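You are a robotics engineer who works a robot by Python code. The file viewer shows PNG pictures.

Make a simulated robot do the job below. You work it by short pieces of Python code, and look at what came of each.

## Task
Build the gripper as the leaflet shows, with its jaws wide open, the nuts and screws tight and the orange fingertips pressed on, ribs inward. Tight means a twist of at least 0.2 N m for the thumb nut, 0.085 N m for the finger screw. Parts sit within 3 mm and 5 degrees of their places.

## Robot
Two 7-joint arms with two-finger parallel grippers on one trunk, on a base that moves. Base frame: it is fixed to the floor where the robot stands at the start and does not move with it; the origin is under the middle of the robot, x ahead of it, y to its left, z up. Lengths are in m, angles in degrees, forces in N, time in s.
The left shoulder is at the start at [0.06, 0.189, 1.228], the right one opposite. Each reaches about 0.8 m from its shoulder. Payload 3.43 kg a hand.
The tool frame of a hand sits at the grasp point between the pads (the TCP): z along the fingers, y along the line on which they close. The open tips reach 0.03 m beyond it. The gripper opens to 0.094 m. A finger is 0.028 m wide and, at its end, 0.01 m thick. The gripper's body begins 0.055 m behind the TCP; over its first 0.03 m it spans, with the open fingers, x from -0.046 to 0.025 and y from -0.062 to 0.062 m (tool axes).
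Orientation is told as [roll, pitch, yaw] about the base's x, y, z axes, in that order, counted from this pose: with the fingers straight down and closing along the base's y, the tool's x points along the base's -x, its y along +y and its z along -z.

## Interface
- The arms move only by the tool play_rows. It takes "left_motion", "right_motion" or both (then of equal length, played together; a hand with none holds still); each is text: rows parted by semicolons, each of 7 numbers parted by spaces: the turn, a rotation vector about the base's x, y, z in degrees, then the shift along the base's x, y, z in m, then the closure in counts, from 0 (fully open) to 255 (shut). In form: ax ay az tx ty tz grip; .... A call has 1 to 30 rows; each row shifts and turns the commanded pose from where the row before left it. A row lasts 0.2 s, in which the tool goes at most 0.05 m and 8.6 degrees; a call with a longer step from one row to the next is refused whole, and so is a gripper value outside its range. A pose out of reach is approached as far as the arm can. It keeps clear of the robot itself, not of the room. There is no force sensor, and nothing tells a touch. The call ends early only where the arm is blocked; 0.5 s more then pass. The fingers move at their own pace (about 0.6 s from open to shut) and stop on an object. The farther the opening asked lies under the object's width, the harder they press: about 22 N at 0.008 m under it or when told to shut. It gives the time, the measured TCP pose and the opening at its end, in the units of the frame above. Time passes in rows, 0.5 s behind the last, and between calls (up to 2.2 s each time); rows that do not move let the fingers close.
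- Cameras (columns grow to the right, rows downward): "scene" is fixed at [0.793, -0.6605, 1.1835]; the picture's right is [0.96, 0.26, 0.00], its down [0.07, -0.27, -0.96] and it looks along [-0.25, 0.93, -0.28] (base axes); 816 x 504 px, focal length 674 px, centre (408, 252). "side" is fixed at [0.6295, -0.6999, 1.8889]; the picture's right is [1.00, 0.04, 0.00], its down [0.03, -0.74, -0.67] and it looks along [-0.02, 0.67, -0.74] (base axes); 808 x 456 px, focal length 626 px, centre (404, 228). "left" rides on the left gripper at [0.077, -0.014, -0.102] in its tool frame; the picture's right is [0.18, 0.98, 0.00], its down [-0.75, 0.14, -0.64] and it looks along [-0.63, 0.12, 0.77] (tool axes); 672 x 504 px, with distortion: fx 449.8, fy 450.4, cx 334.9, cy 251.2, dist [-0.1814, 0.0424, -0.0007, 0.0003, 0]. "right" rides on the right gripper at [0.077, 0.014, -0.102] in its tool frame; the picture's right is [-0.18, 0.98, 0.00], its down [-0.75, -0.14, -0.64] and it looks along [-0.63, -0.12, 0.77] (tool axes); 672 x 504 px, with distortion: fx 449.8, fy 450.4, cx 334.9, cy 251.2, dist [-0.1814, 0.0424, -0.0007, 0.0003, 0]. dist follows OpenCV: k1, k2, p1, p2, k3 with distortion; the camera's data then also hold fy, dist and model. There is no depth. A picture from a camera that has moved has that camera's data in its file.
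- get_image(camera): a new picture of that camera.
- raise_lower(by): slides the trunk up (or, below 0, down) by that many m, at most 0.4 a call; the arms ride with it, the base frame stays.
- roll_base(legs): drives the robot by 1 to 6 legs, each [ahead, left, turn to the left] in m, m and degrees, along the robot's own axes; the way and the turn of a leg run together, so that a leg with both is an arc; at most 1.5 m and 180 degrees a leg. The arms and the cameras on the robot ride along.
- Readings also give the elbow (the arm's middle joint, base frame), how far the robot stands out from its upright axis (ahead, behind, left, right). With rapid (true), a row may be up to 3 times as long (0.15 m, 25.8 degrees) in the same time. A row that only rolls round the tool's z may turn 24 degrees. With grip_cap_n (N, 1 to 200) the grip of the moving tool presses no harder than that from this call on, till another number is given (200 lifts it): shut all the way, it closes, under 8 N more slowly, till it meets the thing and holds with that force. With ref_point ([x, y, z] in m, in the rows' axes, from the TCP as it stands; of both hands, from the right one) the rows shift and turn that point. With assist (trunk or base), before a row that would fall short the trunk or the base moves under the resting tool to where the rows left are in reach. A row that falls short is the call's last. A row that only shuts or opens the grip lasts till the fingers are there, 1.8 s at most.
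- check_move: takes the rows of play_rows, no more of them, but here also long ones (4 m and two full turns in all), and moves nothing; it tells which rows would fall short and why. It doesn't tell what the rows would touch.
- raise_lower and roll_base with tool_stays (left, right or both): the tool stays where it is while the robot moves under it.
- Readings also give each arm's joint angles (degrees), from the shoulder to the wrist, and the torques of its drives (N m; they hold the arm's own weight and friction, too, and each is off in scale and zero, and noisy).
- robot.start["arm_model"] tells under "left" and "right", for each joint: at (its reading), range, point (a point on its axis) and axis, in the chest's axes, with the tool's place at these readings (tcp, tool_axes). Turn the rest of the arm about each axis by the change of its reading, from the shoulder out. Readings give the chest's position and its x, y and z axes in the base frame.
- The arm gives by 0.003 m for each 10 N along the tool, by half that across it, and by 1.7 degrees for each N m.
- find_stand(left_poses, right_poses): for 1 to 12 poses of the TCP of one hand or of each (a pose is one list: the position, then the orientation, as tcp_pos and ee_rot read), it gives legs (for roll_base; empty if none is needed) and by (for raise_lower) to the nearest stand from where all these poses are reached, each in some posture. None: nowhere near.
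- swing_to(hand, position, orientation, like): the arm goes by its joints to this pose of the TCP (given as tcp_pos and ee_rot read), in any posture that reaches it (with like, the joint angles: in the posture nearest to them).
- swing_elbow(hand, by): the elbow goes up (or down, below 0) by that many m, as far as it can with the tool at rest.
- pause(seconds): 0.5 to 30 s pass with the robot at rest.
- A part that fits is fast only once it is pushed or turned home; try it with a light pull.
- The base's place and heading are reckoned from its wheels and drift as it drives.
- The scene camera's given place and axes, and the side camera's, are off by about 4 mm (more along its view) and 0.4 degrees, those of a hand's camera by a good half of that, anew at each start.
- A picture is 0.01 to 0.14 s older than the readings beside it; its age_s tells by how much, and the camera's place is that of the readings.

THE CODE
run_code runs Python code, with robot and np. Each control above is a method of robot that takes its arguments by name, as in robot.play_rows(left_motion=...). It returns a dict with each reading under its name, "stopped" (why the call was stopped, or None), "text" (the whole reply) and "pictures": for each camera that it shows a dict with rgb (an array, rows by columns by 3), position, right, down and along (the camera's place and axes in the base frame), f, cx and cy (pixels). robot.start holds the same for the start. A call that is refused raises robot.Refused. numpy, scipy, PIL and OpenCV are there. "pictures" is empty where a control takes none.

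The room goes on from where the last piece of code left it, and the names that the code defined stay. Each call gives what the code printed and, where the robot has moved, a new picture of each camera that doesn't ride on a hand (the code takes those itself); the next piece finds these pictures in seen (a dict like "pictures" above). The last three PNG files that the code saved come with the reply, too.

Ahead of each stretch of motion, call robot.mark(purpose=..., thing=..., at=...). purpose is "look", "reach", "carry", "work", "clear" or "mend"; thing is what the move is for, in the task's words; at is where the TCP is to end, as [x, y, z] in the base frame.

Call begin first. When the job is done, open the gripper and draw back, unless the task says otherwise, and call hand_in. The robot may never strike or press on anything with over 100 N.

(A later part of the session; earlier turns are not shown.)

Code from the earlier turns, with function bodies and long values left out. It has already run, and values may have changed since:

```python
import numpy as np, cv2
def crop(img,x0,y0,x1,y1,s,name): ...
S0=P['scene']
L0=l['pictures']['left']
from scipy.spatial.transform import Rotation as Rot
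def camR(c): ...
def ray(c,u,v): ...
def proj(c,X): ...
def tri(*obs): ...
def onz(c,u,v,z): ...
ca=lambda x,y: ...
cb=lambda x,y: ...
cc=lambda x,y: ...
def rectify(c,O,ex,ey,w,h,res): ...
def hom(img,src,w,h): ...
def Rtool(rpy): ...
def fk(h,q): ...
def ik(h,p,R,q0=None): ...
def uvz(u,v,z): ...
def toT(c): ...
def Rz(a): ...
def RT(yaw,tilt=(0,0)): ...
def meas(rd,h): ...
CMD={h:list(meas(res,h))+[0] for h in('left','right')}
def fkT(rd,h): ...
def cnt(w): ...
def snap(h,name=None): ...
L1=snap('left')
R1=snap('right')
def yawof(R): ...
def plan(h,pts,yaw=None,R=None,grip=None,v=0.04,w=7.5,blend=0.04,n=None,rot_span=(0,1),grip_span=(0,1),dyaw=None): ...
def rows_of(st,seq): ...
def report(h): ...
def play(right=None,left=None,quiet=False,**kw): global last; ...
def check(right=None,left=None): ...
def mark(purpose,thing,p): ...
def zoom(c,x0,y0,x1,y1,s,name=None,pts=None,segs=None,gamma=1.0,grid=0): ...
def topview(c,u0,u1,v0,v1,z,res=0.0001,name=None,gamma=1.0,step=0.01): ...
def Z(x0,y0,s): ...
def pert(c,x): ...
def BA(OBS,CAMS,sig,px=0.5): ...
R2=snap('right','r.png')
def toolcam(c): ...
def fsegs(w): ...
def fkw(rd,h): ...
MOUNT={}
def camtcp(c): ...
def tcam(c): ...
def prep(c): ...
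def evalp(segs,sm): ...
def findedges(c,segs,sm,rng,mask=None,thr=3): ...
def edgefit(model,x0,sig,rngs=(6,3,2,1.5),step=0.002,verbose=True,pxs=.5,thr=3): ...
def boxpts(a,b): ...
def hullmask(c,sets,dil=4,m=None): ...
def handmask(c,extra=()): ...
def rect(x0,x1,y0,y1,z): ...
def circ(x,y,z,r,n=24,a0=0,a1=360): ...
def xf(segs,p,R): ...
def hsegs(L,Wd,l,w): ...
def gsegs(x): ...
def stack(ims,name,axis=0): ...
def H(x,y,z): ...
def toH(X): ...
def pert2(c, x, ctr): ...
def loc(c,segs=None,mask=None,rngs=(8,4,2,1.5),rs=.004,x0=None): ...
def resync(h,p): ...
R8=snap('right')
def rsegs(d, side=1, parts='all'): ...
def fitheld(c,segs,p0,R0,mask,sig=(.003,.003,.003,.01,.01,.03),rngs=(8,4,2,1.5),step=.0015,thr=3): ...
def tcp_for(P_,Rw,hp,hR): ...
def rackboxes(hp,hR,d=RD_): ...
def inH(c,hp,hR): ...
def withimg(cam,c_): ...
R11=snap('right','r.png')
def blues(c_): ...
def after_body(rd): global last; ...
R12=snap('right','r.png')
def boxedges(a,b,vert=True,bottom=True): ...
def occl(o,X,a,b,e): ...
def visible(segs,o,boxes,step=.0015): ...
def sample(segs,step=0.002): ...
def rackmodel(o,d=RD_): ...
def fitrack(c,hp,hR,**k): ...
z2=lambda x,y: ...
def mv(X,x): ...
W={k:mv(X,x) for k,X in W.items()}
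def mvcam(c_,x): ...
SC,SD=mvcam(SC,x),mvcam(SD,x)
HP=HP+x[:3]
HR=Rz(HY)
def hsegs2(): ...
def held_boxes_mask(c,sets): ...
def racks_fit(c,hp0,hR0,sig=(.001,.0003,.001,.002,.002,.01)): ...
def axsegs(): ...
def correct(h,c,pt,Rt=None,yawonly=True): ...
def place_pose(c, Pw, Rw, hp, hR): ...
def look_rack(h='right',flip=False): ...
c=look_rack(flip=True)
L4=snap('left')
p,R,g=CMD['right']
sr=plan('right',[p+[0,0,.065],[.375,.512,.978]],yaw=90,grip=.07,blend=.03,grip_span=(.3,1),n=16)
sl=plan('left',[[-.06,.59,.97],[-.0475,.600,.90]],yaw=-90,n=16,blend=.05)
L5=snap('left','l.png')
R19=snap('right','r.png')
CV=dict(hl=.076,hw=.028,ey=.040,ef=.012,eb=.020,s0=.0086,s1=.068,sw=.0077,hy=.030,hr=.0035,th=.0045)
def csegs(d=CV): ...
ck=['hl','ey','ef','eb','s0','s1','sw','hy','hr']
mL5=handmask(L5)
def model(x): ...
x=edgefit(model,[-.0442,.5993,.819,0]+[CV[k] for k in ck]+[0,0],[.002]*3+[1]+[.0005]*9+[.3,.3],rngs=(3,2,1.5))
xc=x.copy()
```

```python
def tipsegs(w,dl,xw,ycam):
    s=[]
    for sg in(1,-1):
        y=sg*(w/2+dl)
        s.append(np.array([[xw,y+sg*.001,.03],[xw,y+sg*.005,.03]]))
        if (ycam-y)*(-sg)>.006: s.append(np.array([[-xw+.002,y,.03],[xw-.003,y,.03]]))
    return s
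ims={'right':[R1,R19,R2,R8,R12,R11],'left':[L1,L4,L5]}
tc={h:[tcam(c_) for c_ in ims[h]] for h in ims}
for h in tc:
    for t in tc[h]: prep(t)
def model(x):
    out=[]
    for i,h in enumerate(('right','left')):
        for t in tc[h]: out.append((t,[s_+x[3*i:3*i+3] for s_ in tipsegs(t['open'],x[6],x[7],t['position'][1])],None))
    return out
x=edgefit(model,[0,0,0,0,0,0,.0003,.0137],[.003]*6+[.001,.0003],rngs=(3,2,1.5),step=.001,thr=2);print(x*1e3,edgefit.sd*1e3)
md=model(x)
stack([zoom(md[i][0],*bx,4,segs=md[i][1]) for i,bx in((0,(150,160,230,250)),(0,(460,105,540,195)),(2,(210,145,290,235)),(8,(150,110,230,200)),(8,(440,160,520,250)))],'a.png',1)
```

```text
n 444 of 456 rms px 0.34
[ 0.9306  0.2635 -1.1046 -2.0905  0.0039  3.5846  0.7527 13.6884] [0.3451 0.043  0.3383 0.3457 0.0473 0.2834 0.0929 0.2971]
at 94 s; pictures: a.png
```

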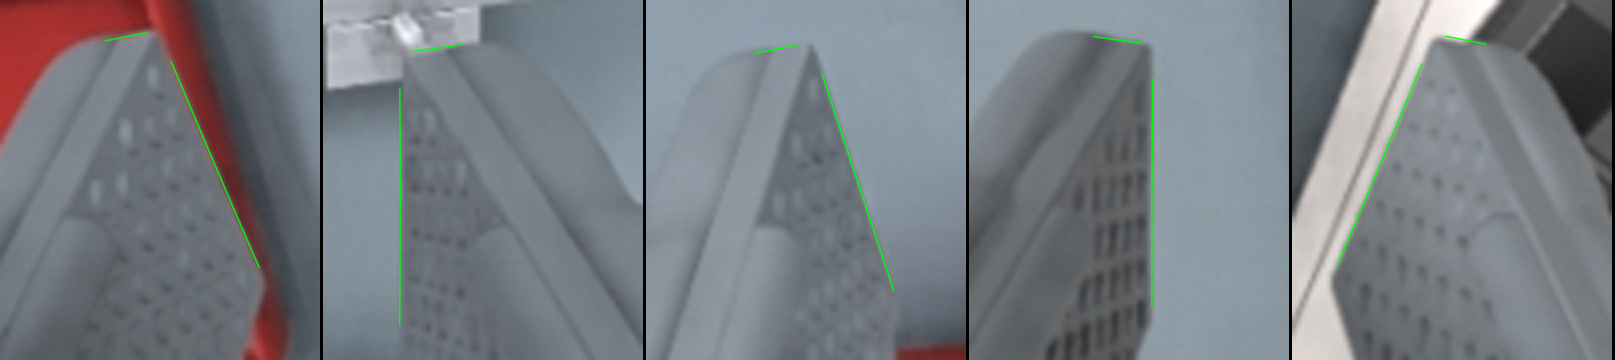

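```python
ECAM={'right':np.array([.0007,.0004,-.0007]),'left':np.array([-.0018,0,.003])}
MNOM={h:MOUNT[h] for h in MOUNT}
MOUNT={h:(MNOM[h][0]-ECAM[h],MNOM[h][1]) for h in MNOM}
def fixcam(c):
    if c.get('fixed') or c['hand'] not in ECAM: return c
    R=camR(c).T@MOUNT[c['hand']][1];c['position']=c['position']-R@ECAM[c['hand']];c['fixed']=True;return c
_snap=snap
def snap(h,name=None): return fixcam(_snap(h,name))
dH=np.array([.0009,-.0007,.00015]);HP=HP+dH;W={k:v+dH for k,v in W.items()}
for c_ in(SC,SD): c_['position']=c_['position']+dH
old=L5['position'].copy();fixcam(L5);fixcam(R19);cvp=xc[:3]+L5['position']-old;print(cvp)
resync('left',camtcp(L5)[0])
tg_=cvp+[0,0,.0235]
play(left=plan('left',[tg_+[0,0,.02],tg_],yaw=-90+xc[3],v=.025,blend=.01))
L6=snap('left')
hRc=RT(-90).T
hpc,hRc=fitheld(L6,csegs(),np.array([0,0,.0235]),hRc,handmask(L6))
zoom(tcam(L6),130,0,540,330,2,'a.png',segs=xf(csegs(),hpc,hRc))
s_=snap('scene');zoom(s_,315,215,410,290,9,'b.png')
```

```text
[-0.0459  0.5991  0.8218]
left cmd [-0.0459  0.5991  0.8453] yaw -89.9 meas-cmd mm [ 0.2  1.1 -2.3] deg [-0.3  -0.   -0.04] open 0.0941 q [12.6, 52.8, 32.6, 79.4, 0.3, 15.4, -102.0] tq [0.29, -13.58, -7.93, -1.25, -0.01, 0.02, 0.01] chestz 1.2277
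n 351 of 518 rms px 0.32
held p mm [-1.14  0.38 24.04] rot deg [-0.74  0.84 -0.04] sd [0.09 0.03 0.13] [0.18 0.2  0.05]
at 95 s; pictures: scene, side, a.png, b.png
```

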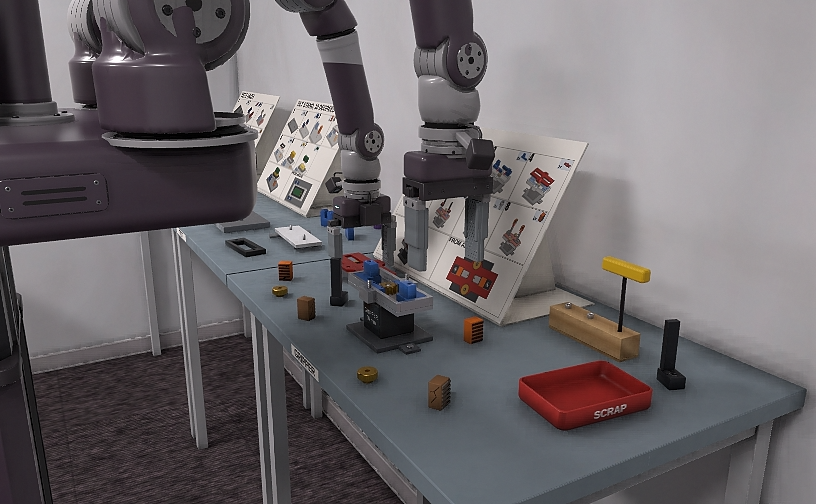

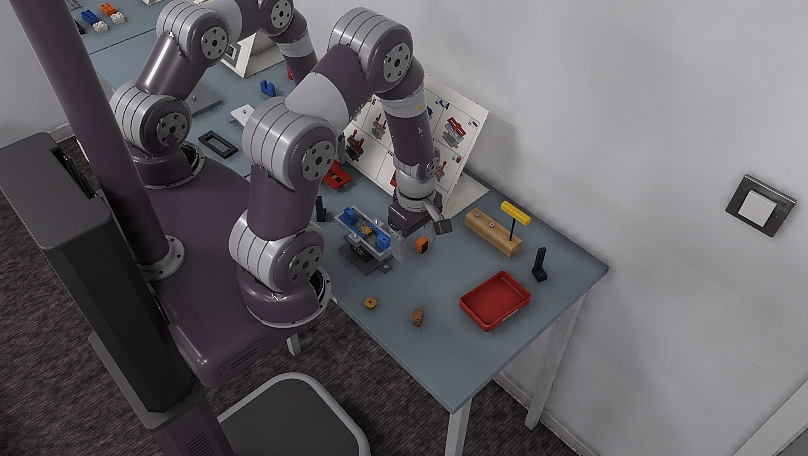

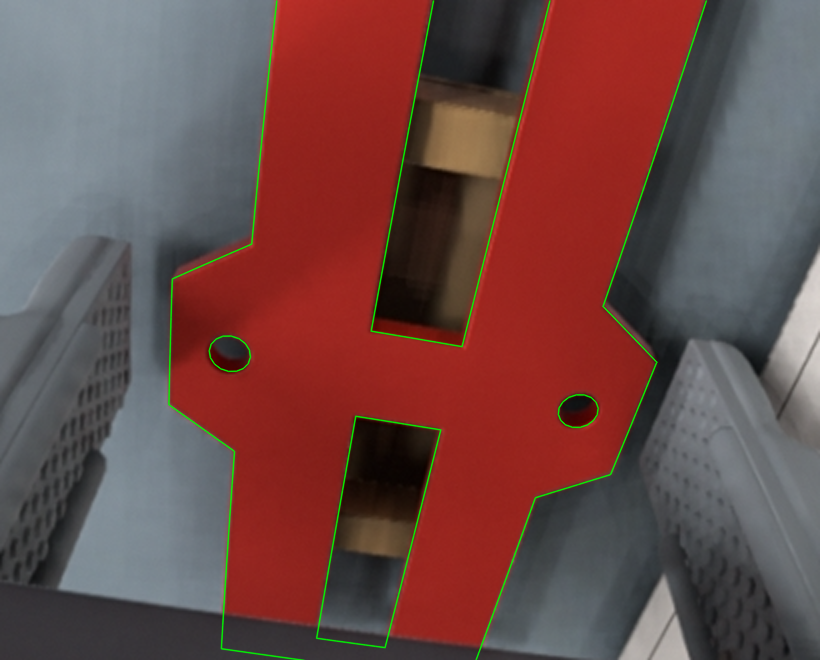

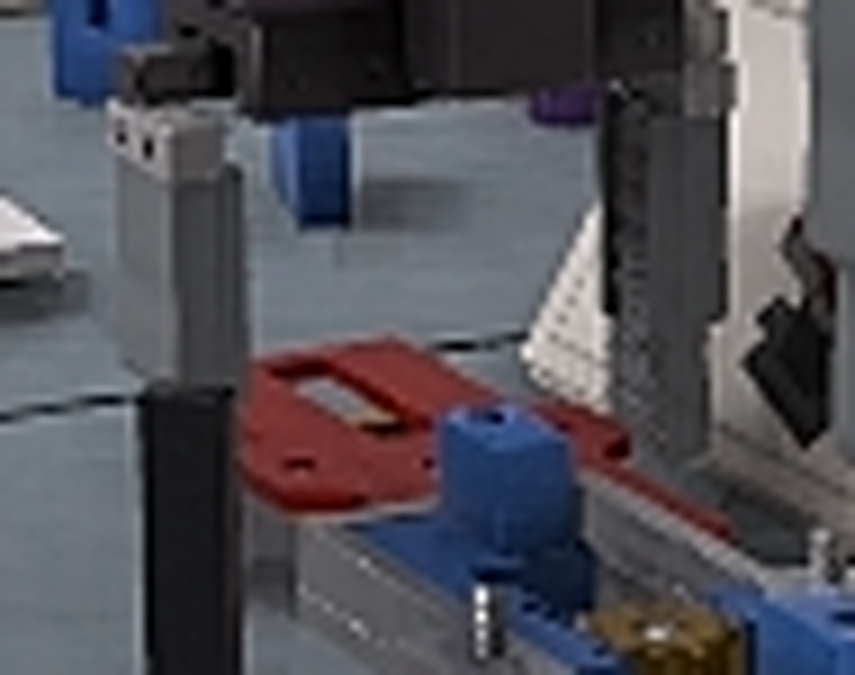

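```python
def csegs2(o,d=CV):
    A=lambda *q:np.array(q,float);s=[]
    def add(a,b,n):
        a=np.array(a);b=np.array(b);z=-d['th'] if np.dot(o[:2]-(a+b)/2,n)>0 else 0
        s.append(A([*a,z],[*b,z]))
    for sx in(1,-1):
        for sy in(1,-1):
            add([sx*(d['eb']+.002),sy*d['hw']],[sx*(d['hl']-.002),sy*d['hw']],[0,sy]);add([sx*(d['eb']-.001),sy*(d['hw']+.0015)],[sx*(d['ef']+.001),sy*(d['ey']-.0015)],[sx*.012,sy*.008]);add([sx*(d['s0']+.004),sy*d['sw']],[sx*(d['s1']-.004),sy*d['sw']],[0,-sy])
        add([sx*d['hl'],-d['hw']],[sx*d['hl'],d['hw']],[sx,0]);add([sx*d['s0'],-d['sw']+.001],[sx*d['s0'],d['sw']-.001],[sx,0]);add([sx*d['s1'],-d['sw']+.001],[sx*d['s1'],d['sw']-.001],[-sx,0])
        a=np.degrees(np.arctan2(o[1]-sx*d['hy'],o[0]));s.append(circ(0,sx*d['hy'],0,d['hr'],8,a-70,a+70))
    return s
CV.update(hl=.076,ey=.040,ef=.012,eb=.020,s0=.0086,s1=.068,sw=.0077,hy=.030,hr=.0035)
t=tcam(L6);prep(t);o=hRc.T@(t['position']-hpc);m_=handmask(L6);R0c=RT(-90).T
def model(x):
    d=dict(CV);d.update(th=x[6],sw=x[7],s0=x[8],eb=x[9],ef=x[10]);return [(t,xf(csegs2(o,d),hpc+x[:3],Rot.from_rotvec(x[3:6]).as_matrix()@R0c),m_)]
x=edgefit(model,[0]*6+[.0045,.0077,.0086,.020,.012],[.002]*3+[.01]*3+[.001,.0005,.0005,.0005,.0005],rngs=(3,2,1.5));print((hpc+x[:3])*1e3,np.degrees(x[3:6]),x[6:]*1e3)
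CV.update(th=x[6],sw=x[7],s0=x[8],eb=x[9],ef=x[10]);hpc=hpc+x[:3];hRc=Rot.from_rotvec(x[3:6]).as_matrix()@R0c
def fitcover(c_,hp,hR,**k):
    s=csegs2(hR.T@(MOUNT['left'][0]-hp));return fitheld(c_,s,hp,hR,handmask(c_),sig=(.002,.002,.002,.01,.02,.02),**k)+(s,)
p,R,g=CMD['left'];p=p+R@np.array([hpc[0],0,0])+[0,0,-.0005]
play(left=[(p,R,cnt(.087)),(p,R,cnt(.06))],grip_cap_n=10)
c_=snap('left');a,b,s=fitcover(c_,hpc*[0,1,1],hRc,rngs=(6,3,1.5))
mark('carry','cover',H(0,0,.028))
play(left=plan('left',[p+[0,0,.02]],v=.012))
c_=snap('left');hpc,hRc,s=fitcover(c_,a,b,rngs=(4,2,1.5))
zoom(tcam(c_),130,0,540,330,2,'a.png',segs=xf(s,hpc,hRc))
```

```text
n 209 of 318 rms px 0.32
[-0.9877  0.4949 23.8066] [-0.4668  0.3168 -0.0702] [ 4.4104  7.7677  8.6648 20.1033 12.157 ]
left cmd [-0.0449  0.5991  0.8448] yaw -89.9 meas-cmd mm [1.4 1.  0.1] deg [-0.2   0.1  -0.04] open 0.0796 q [12.1, 52.7, 32.6, 79.5, -0.7, 15.2, -100.6] tq [0.01, -13.27, -8.1, -1.6, -0.02, 0.04, 0.03] chestz 1.2277
n 275 of 426 rms px 0.30
held p mm [ 0.91  0.02 24.28] rot deg [-0.04 -0.05  0.04] sd [0.12 0.03 0.18] [0.24 0.24 0.05]
left cmd [-0.0449  0.5991  0.8648] yaw -89.9 meas-cmd mm [ 1.9 -0.  -0.6] deg [-0.2   0.1  -0.04] open 0.0796 q [12.1, 49.1, 32.6, 82.1, -0.6, 16.2, -100.6] tq [-0.33, -12.97, -8.66, -2.08, 0.07, 0.16, 0.04] chestz 1.2277
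n 265 of 426 rms px 0.31
held p mm [ 0.7  -0.09 24.61] rot deg [-0.12  0.34  0.01] sd [0.13 0.04 0.17] [0.25 0.22 0.05]
at 97 s; pictures: scene, side, a.png
```

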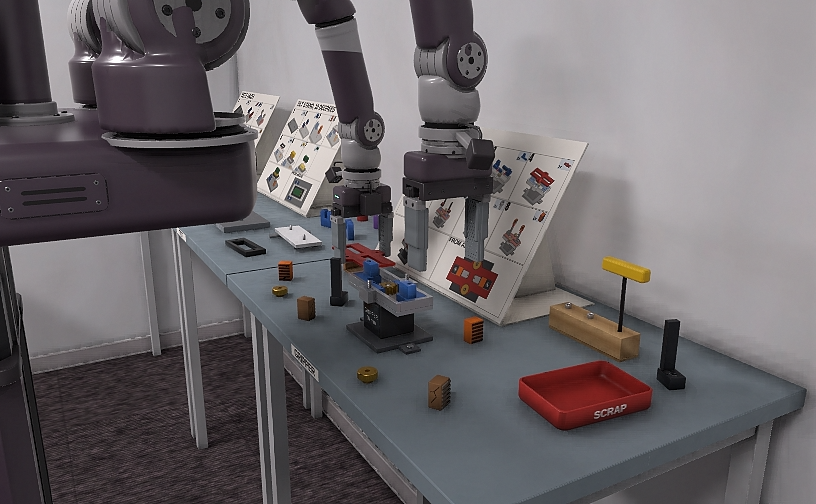

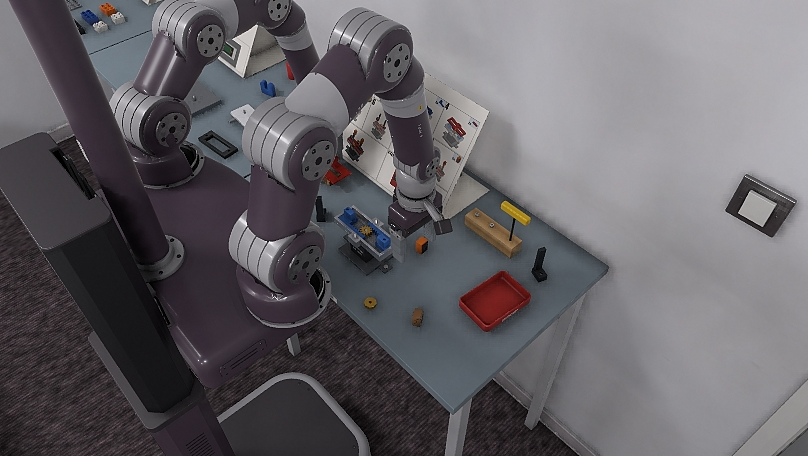

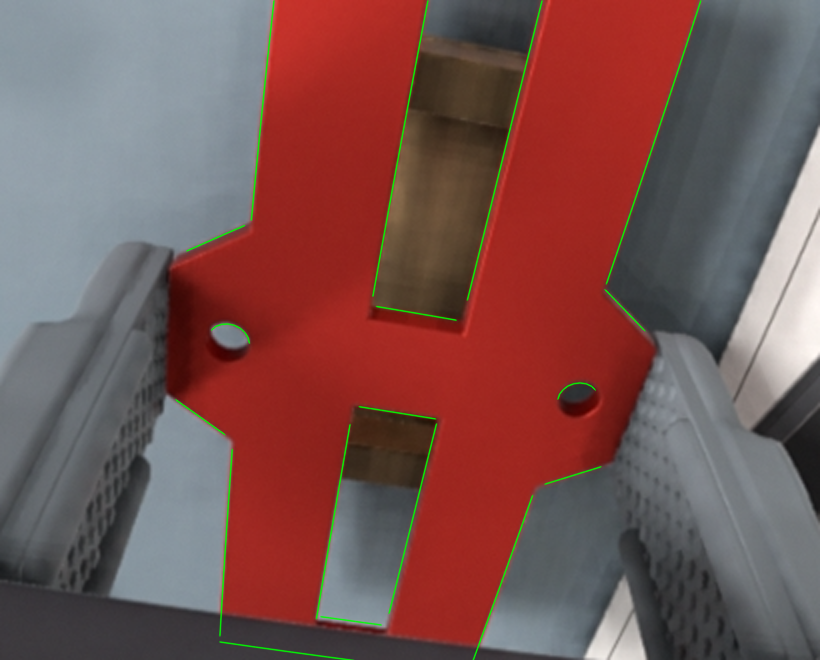

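```python
p1,R1_=tcp_for(H(0,0,.032),HR,hpc,hRc);yw=yawof(R1_);print(p1,yw)
p=CMD['left'][0]
play(left=plan('left',[[p[0]+.01,p[1]-.003,.955],[p1[0],p1[1],.955],p1],yaw=yw,blend=.05,v=.03))
L7=snap('left');R20=snap('right')
hpc,hRc,s=fitcover(L7,hpc,hRc,rngs=(4,2,1.5))
stack([zoom(L7,130,0,540,330,2,segs=xf(hsegs2(),HP,HR)),zoom(R20,260,150,480,340,3.4,segs=xf(hsegs2(),HP,HR))],'a.png',1)
```

```text
[0.226  0.5116 0.9346] -90.11326345644213
left cmd [0.226  0.5116 0.9346] yaw -90.1 meas-cmd mm [ 2.   3.2 -1.5] deg [-0.2   0.2   0.21] open 0.0796 q [-32.2, 32.7, 35.1, 95.8, -0.1, 16.6, -56.8] tq [0.14, -11.69, -8.37, -1.91, -0.04, 0.18, 0.03] chestz 1.2254
n 254 of 426 rms px 0.28
held p mm [ 0.68 -0.05 24.75] rot deg [ 0.21 -0.18 -0.1 ] sd [0.13 0.04 0.17] [0.26 0.21 0.05]
at 101 s; pictures: scene, side, a.png
```

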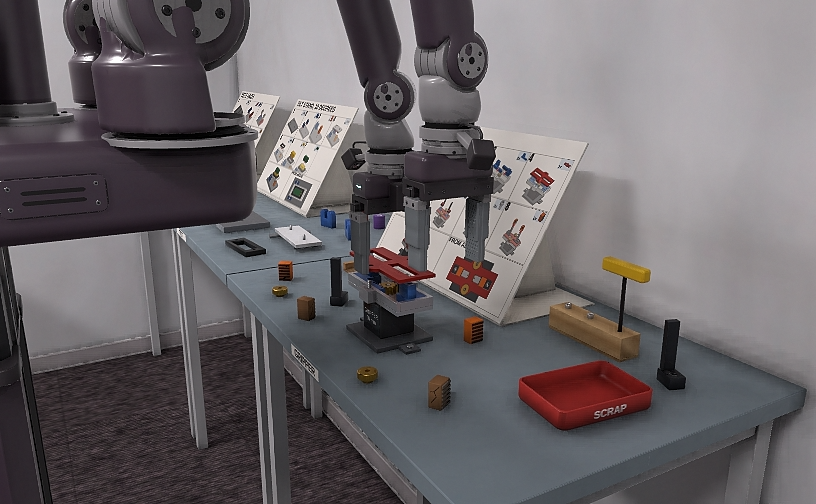

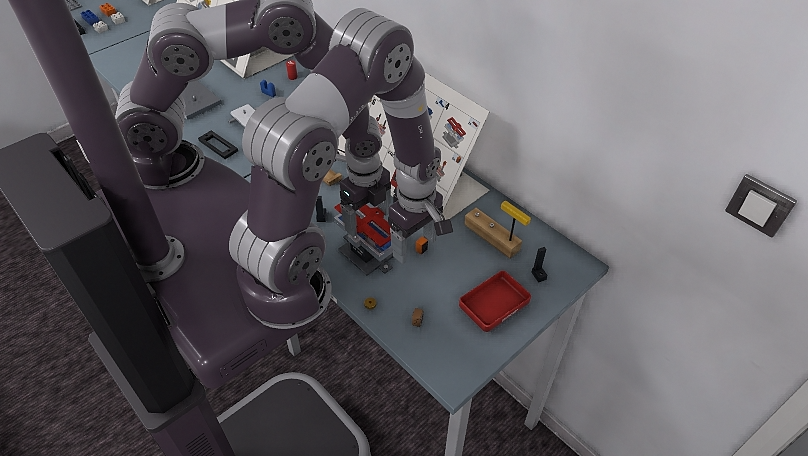

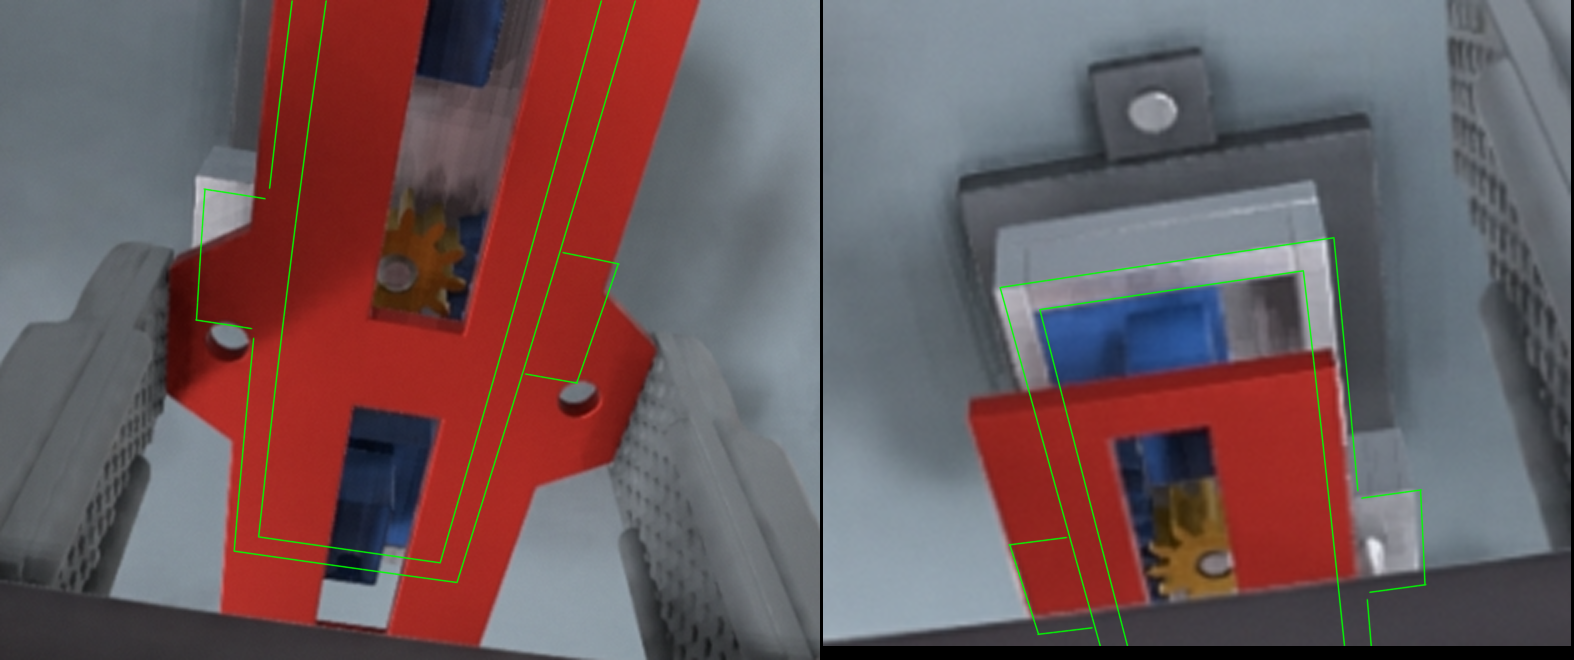

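```python
def redmask(c,dil=3):
    im=c['rgb'].astype(int);m=((im[...,0]>1.9*im[...,1])&(im[...,0]>50)&(im[...,1]<1.6*im[...,2]+8)).astype(np.uint8);return cv2.dilate(m,np.ones((2*dil+1,2*dil+1),np.uint8))>0
def coverfit(Lc,Rc,x0=None,rngs=(8,5,3,2,1.5)):
    prep(Lc);prep(Rc);pL,RL=camtcp(Lc);pR=camtcp(Rc)[0]
    mL=handmask(Lc)|redmask(Lc);mRh=handmask(Rc);mR=mRh|redmask(Rc)
    hsL=xf(hsegs2()+[circ(0,0,-.0008,.0042,16)],HP,HR);hsR=xf(hsegs2(),HP,HR)
    cs_=csegs2((RL@hRc).T@(Rc['position']-pL-RL@hpc))
    def model(x):
        Lp=pert2(Lc,x[:6],pL);Rp=pert2(Rc,x[6:],pR);p,R=camtcp(Lp)
        return [(Lp,hsL,mL),(Rp,hsR,mR),(Rp,xf(cs_,p+R@hpc,R@hRc),mRh)]
    x=edgefit(model,[0]*12 if x0 is None else x0,([.003]*3+[.005]*3)*2,rngs=rngs);md=model(x)
    c=md[0][0];c['vp'],c['vR']=camtcp(c);P_,Q=inH(c,hpc,hRc)
    print('shift',np.round(x[:3]*1e3,1),np.round(x[6:9]*1e3,1),'cover in H',np.round(P_*1e3,2),np.round(np.degrees(Rot.from_matrix(Q).as_rotvec()),2),'sd',np.round(edgefit.sd[:3]*1e3,2),np.round(np.degrees(edgefit.sd[3:6]),2))
    stack([zoom(c,200,0,480,330,2,segs=md[0][1]+xf([s_ for sg in(1,-1) for s_ in rect(sg*.0424,sg*.0664,-.007,.007,.0185)],HP,HR)),zoom(md[1][0],280,190,460,340,4.4,segs=md[1][1]+md[2][1])],'a.png',1)
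    return c,x
c,x=coverfit(L7,R20,x0=[.003,.002,0,0,0,0,0,0,0,0,0,0])
```

```text
n 213 of 1164 rms px 0.35
shift [1.6 1.8 2.5] [ 2.  -1.3  1.8] cover in H [ 1.15  2.67 33.13] [0.22 0.39 0.04] sd [0.19 0.27 0.41] [0.24 0.26 0.17]
at 101 s; pictures: a.png
```

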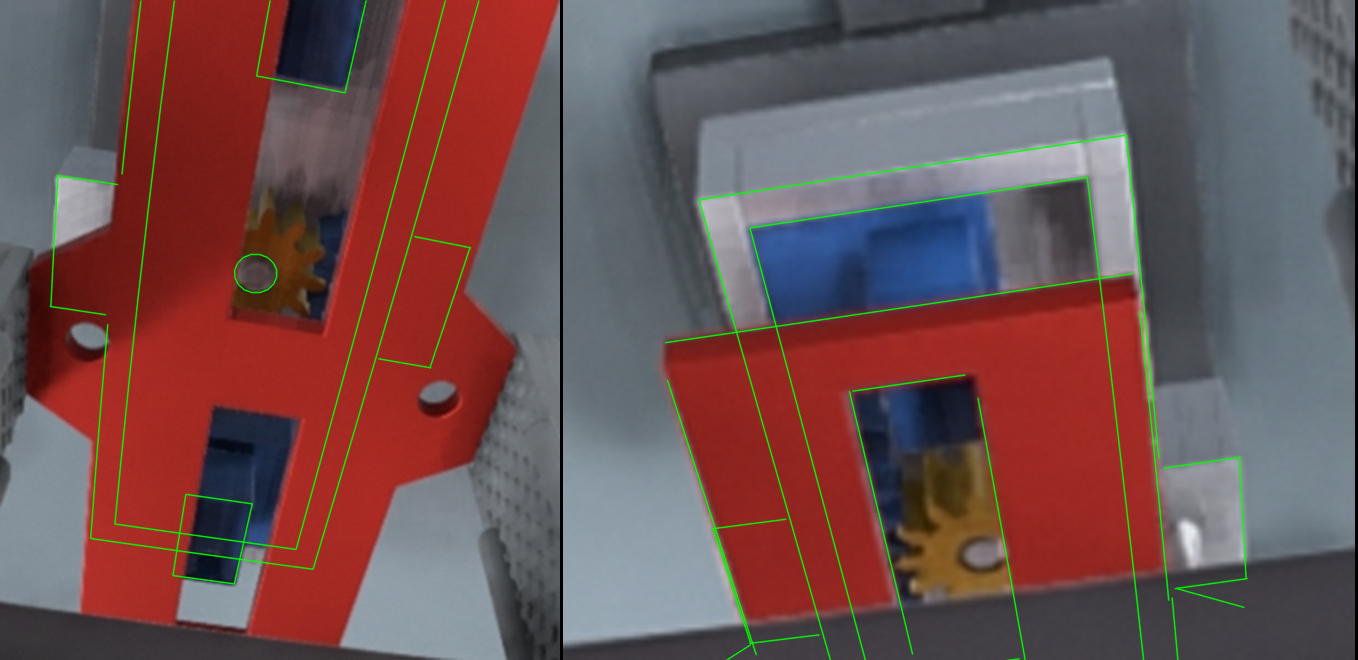

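```python
p1,Rt=place_pose(c,H(0,0,.0255),HR,hpc,hRc);Rc=correct('left',c,p1,Rt)
play(left=plan('left',[p1],R=Rc,n=2))
def look_cover():
    Lc=snap('left');Rc_=snap('right');d=CMD['left'][0]-camtcp(Lc)[0]
    return coverfit(Lc,Rc_,x0=list(d)+[0]*9,rngs=(6,4,2,1.5))[0]
c=look_cover()
```

```text
left cmd [0.2262 0.5113 0.9283] yaw -90.2 meas-cmd mm [ 0.9 -0.4 -2.8] deg [-0.3   0.2   0.25] open 0.0796 q [-32.4, 33.6, 35.7, 95.5, -0.2, 15.5, -56.6] tq [-0.04, -11.95, -8.37, -1.57, 0.0, 0.05, 0.0] chestz 1.2254
n 218 of 1165 rms px 0.34
shift [-0.5  0.4  2.2] [ 1.2 -1.1  1. ] cover in H [ 0.32 -0.16 25.16] [ 0.07  0.5  -0.02] sd [0.17 0.25 0.35] [0.24 0.25 0.17]
at 102 s; pictures: scene, side, a.png
```

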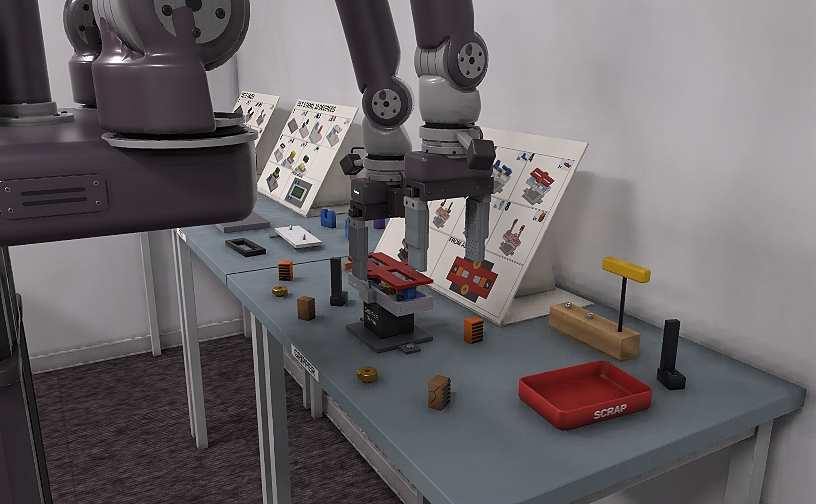

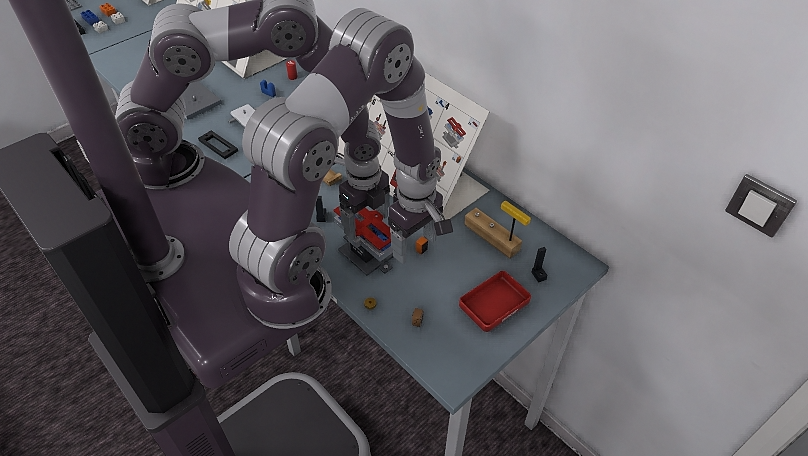

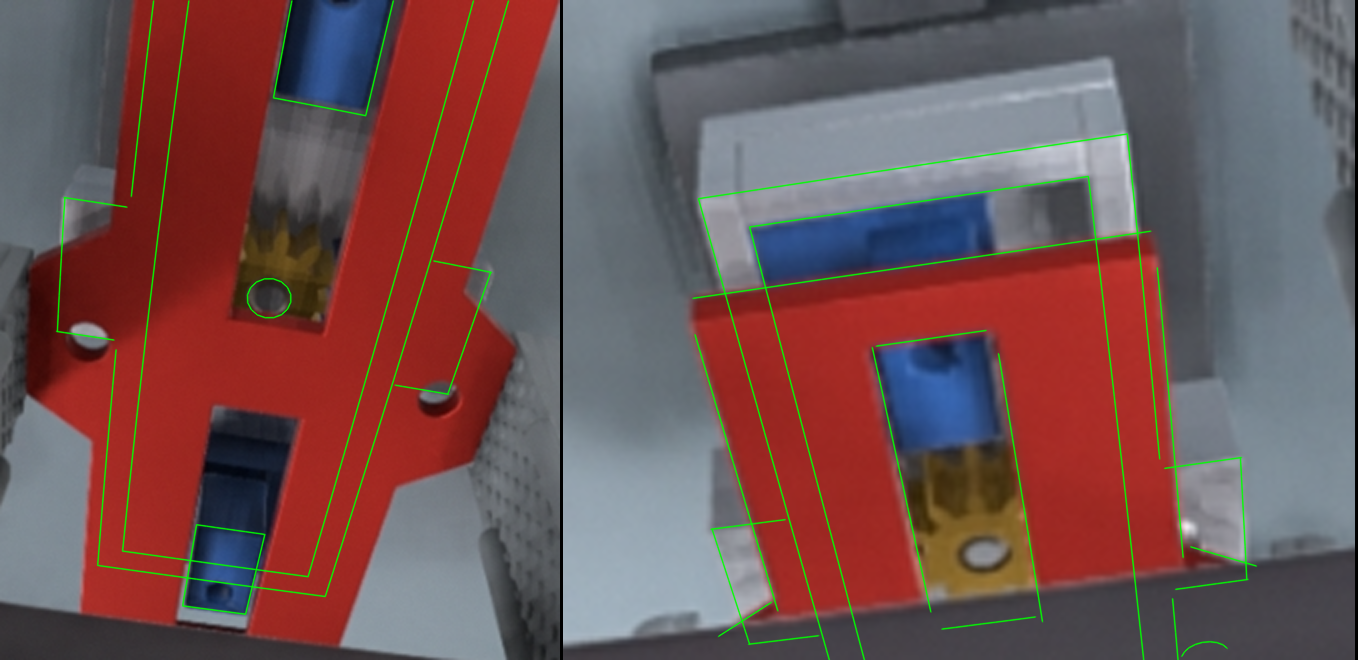

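```python
p,R,g=CMD['left']
play(left=[(p+np.array([-.0002,0,-.008])*t,R,g) for t in(.3,.65,1)])
c_=snap('left');a,b,s=fitcover(c_,hpc,hRc,rngs=(4,2,1.5))
c=look_cover()
```

```text
left cmd [0.226  0.5113 0.9203] yaw -90.2 meas-cmd mm [ 3.  -1.2 -3.3] deg [-0.2   0.2   0.25] open 0.0796 q [-32.3, 35.0, 35.9, 94.5, -0.2, 14.8, -56.6] tq [0.21, -12.25, -8.34, -1.18, 0.05, 0.02, -0.02] chestz 1.2254
n 271 of 426 rms px 0.25
held p mm [ 0.72 -0.03 24.73] rot deg [ 0.11  0.01 -0.01] sd [0.12 0.03 0.16] [0.24 0.21 0.05]
n 211 of 1166 rms px 0.37
shift [0.5 0.5 2.2] [ 1.8 -1.   1.3] cover in H [ 0.87  0.47 16.87] [0.09 0.5  0.11] sd [0.15 0.26 0.31] [0.25 0.25 0.16]
at 103 s; pictures: scene, side, a.png
```

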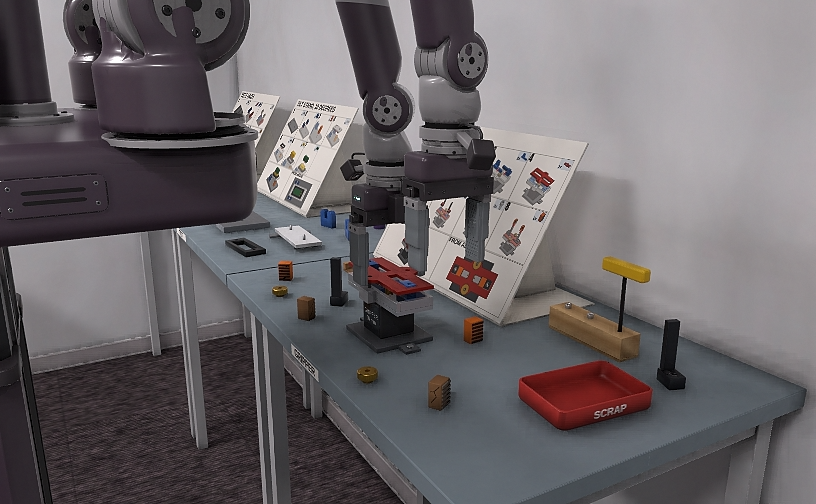

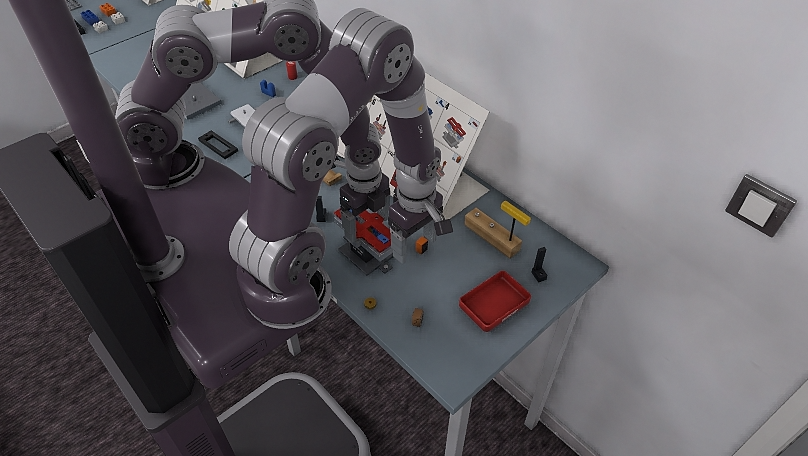

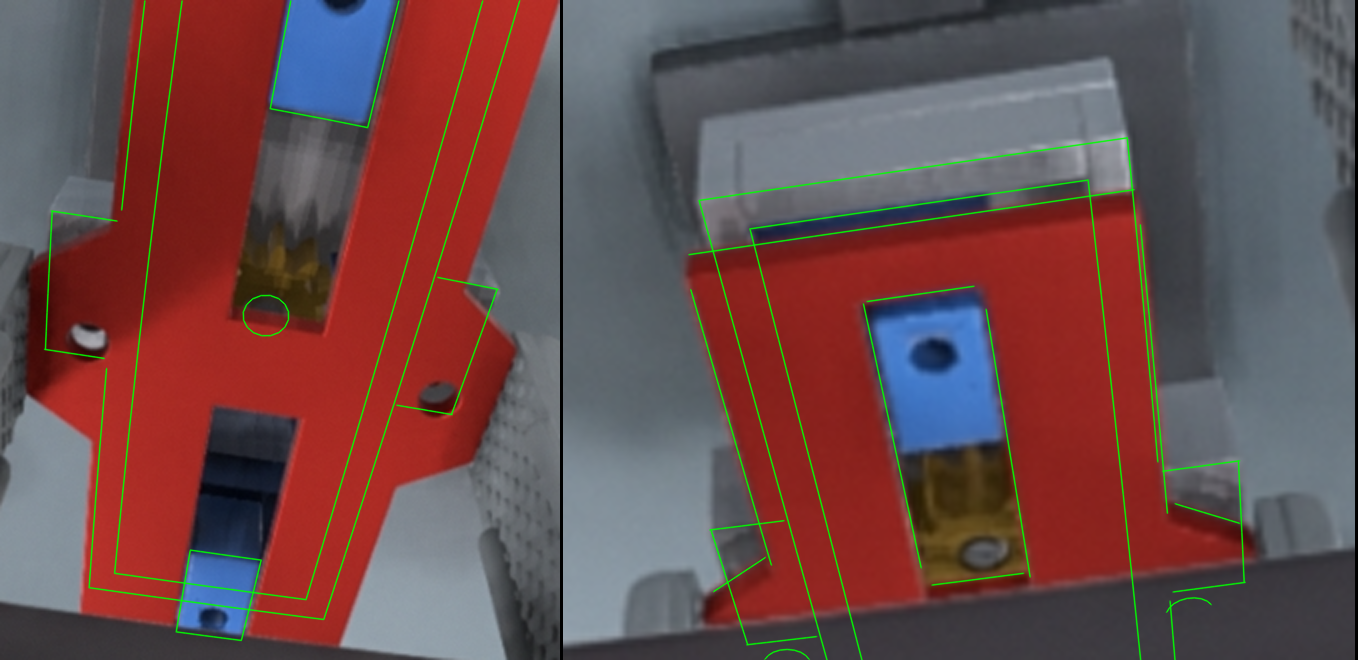

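```python
p,R,g=CMD['left'];p=p+[-.0007,-.0004,0]
play(left=[(p+np.array([0,0,-.0108])*t,R,g) for t in(.05,.25,.5,.8,1)])
c_=snap('left');a,b,s=fitcover(c_,hpc,hRc,rngs=(4,2,1.5))
c=look_cover()
```

```text
left cmd [0.2253 0.5109 0.9095] yaw -90.2 meas-cmd mm [ 1.3  0.8 -1.5] deg [ 0.2  -0.    0.25] open 0.0796 q [-32.1, 36.2, 36.7, 94.0, -0.3, 13.0, -56.8] tq [1.04, -10.15, -6.18, -0.26, -0.08, 0.46, -0.3] chestz 1.2261
n 240 of 426 rms px 0.36
held p mm [ 0.6  -0.06 24.79] rot deg [-0.12  0.    0.03] sd [0.14 0.04 0.17] [0.28 0.22 0.05]
n 150 of 1165 rms px 0.27
shift [ 0.2  0.8 -0. ] [1.5 0.8 0.1] cover in H [-1.43 -0.14  6.51] [0.58 0.36 0.11] sd [1.12 0.76 1.42] [0.26 0.25 0.22]
at 104 s; pictures: scene, side, a.png
```

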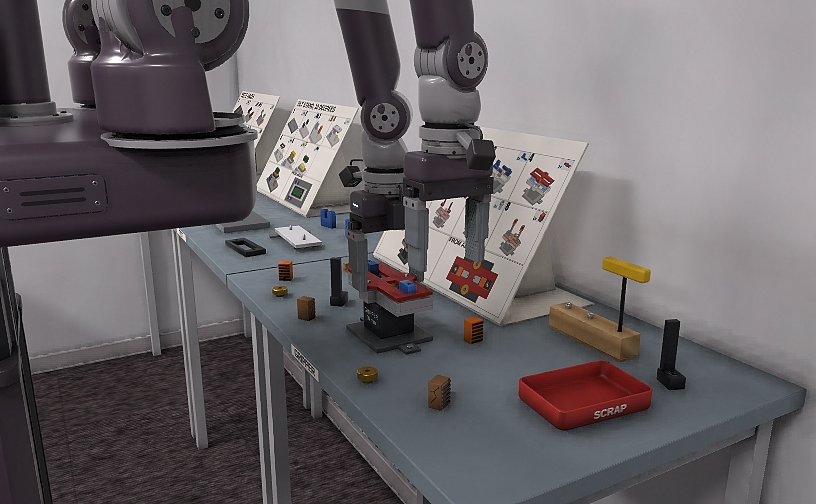

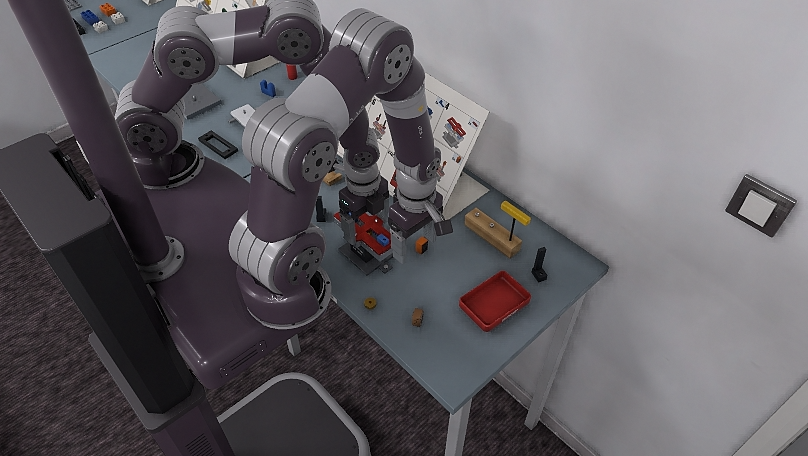

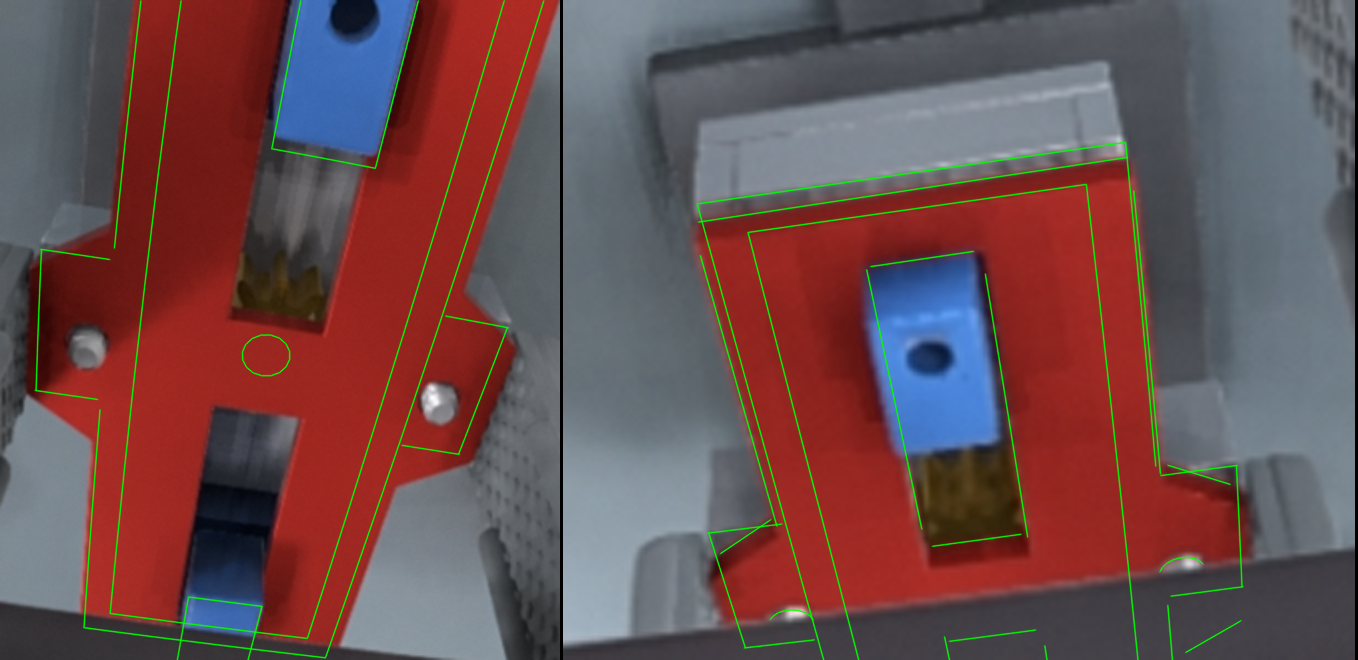

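```python
p,R,g=CMD['left']
mark('clear','cover',p+[0,0,.04])
play(left=[(p+[0,0,.001],R,cnt(.09)),(p+[0,0,.001],R,cnt(.09))])
Lc=snap('left');a,b,s=fitcover(Lc,hpc+[0,0,.003],hRc,rngs=(6,4,2,1.5))
R21=snap('right');s_=snap('scene')
stack([zoom(Lc,130,0,540,330,2),zoom(s_,335,240,445,330,7)],'a.png',1)
```

```text
left cmd [0.2253 0.5109 0.9105] yaw -90.2 meas-cmd mm [-0.9 -1.  -2.6] deg [ 0.1  -0.    0.25] open 0.09 q [-32.2, 35.9, 36.9, 94.3, -0.4, 12.7, -56.5] tq [0.18, -11.91, -7.74, -1.11, 0.1, 0.18, -0.07] chestz 1.2249
n 252 of 426 rms px 0.33
held p mm [-0.95  0.88 26.75] rot deg [ 0.18  0.03 -0.01] sd [0.13 0.04 0.17] [0.24 0.21 0.05]
at 105 s; pictures: scene, side, a.png
```

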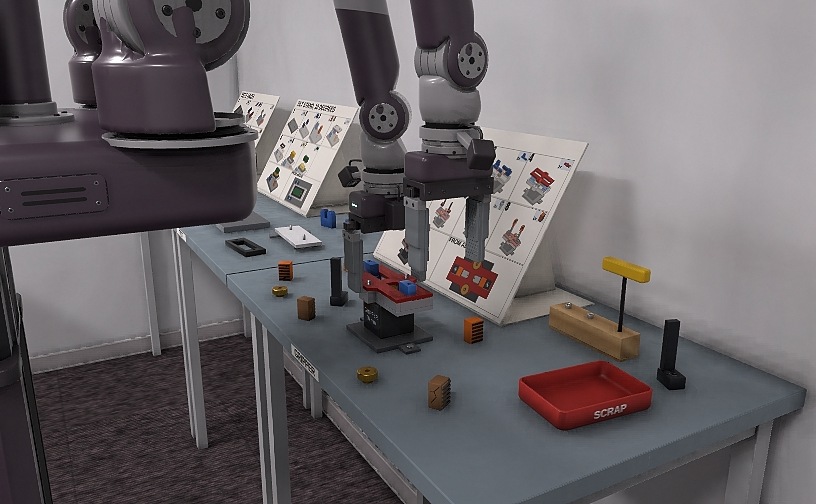

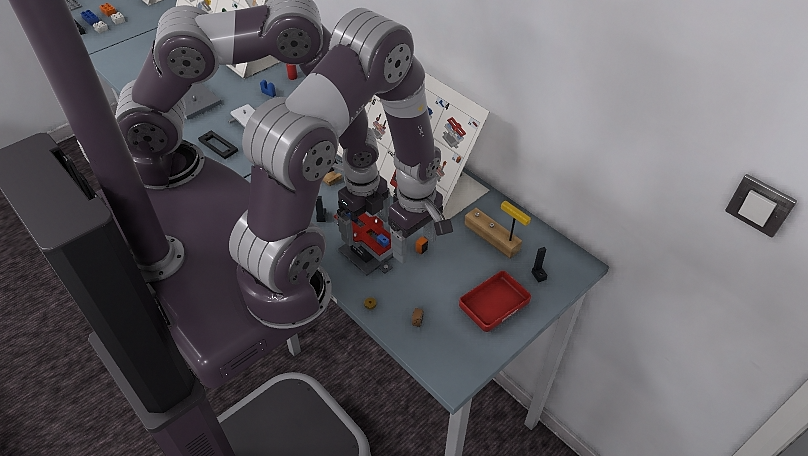

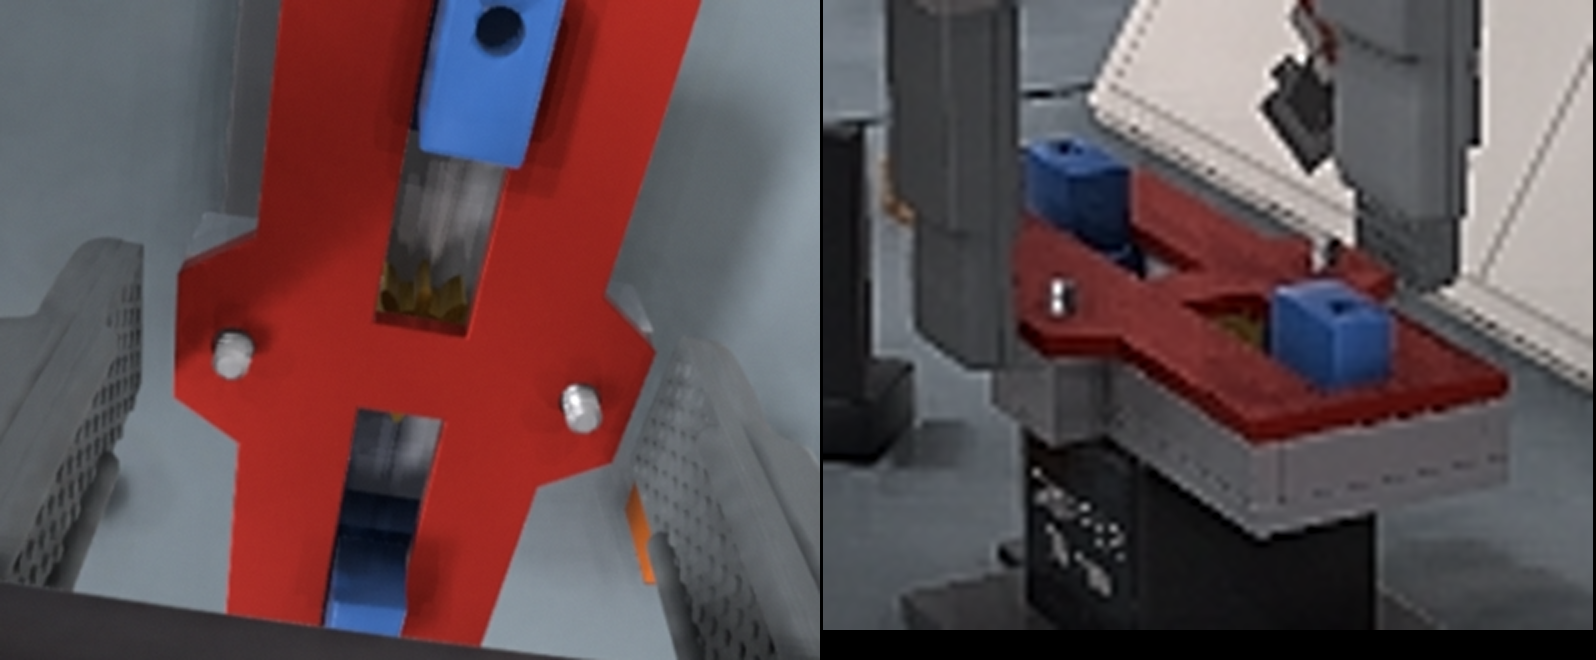

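```python
resync('left',camtcp(Lc)[0]);resync('right',camtcp(R21)[0])
p=CMD['left'][0];print(W['nutR'],W['nutL'])
mark('reach','thumb nuts',[W['nutR'][0],W['nutR'][1],.836])
sl=plan('left',[p+[0,0,.06],[0.0,.44,.96],[W['nutL'][0],W['nutL'][1],.885]],dyaw=120.2,R=RT(30),grip=.045,blend=.035,rot_span=(.15,1),w=8.4,grip_span=(.3,.8))
sr=plan('right',[[.35,.44,.965],[W['nutR'][0],W['nutR'][1],.885]],dyaw=85,R=RT(175),grip=.045,n=len(sl),rot_span=(.2,1))
play(right=sr,left=sl)
L8=snap('left');R22=snap('right')
stack([zoom(L8,250,70,420,200,4),zoom(R22,250,70,420,200,4)],'a.png',1)
stack([topview(c_,W[k][0]-.02,W[k][0]+.02,W[k][1]-.02,W[k][1]+.02,.8148,.00007,step=.005) for c_,k in((L8,'nutL'),(R22,'nutR'))],'b.png',1)
```

```text
[0.339  0.4209 0.8149] [-0.0137  0.4305  0.8143]
right cmd [0.339  0.4209 0.885 ] yaw 175.0 meas-cmd mm [0.1 2.  2.1] deg [-0.01 -0.1  -0.1 ] open 0.0445 q [-19.7, 9.6, 68.6, 101.6, -35.5, 0.2, -120.5] tq [0.11, -9.64, -8.38, -0.59, -0.06, 0.0, 0.11] chestz 1.2056
left cmd [-0.0137  0.4305  0.885 ] yaw 30.0 meas-cmd mm [ 2.5  0.9 -0.6] deg [-0.14  0.04 -0.4 ] open 0.0447 q [12.5, 18.5, 57.3, 109.8, 0.8, -5.4, 17.1] tq [0.13, -7.97, -6.21, 0.47, 0.02, 0.1, -0.01] chestz 1.2056
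at 111 s; pictures: scene, side, a.png, b.png
```

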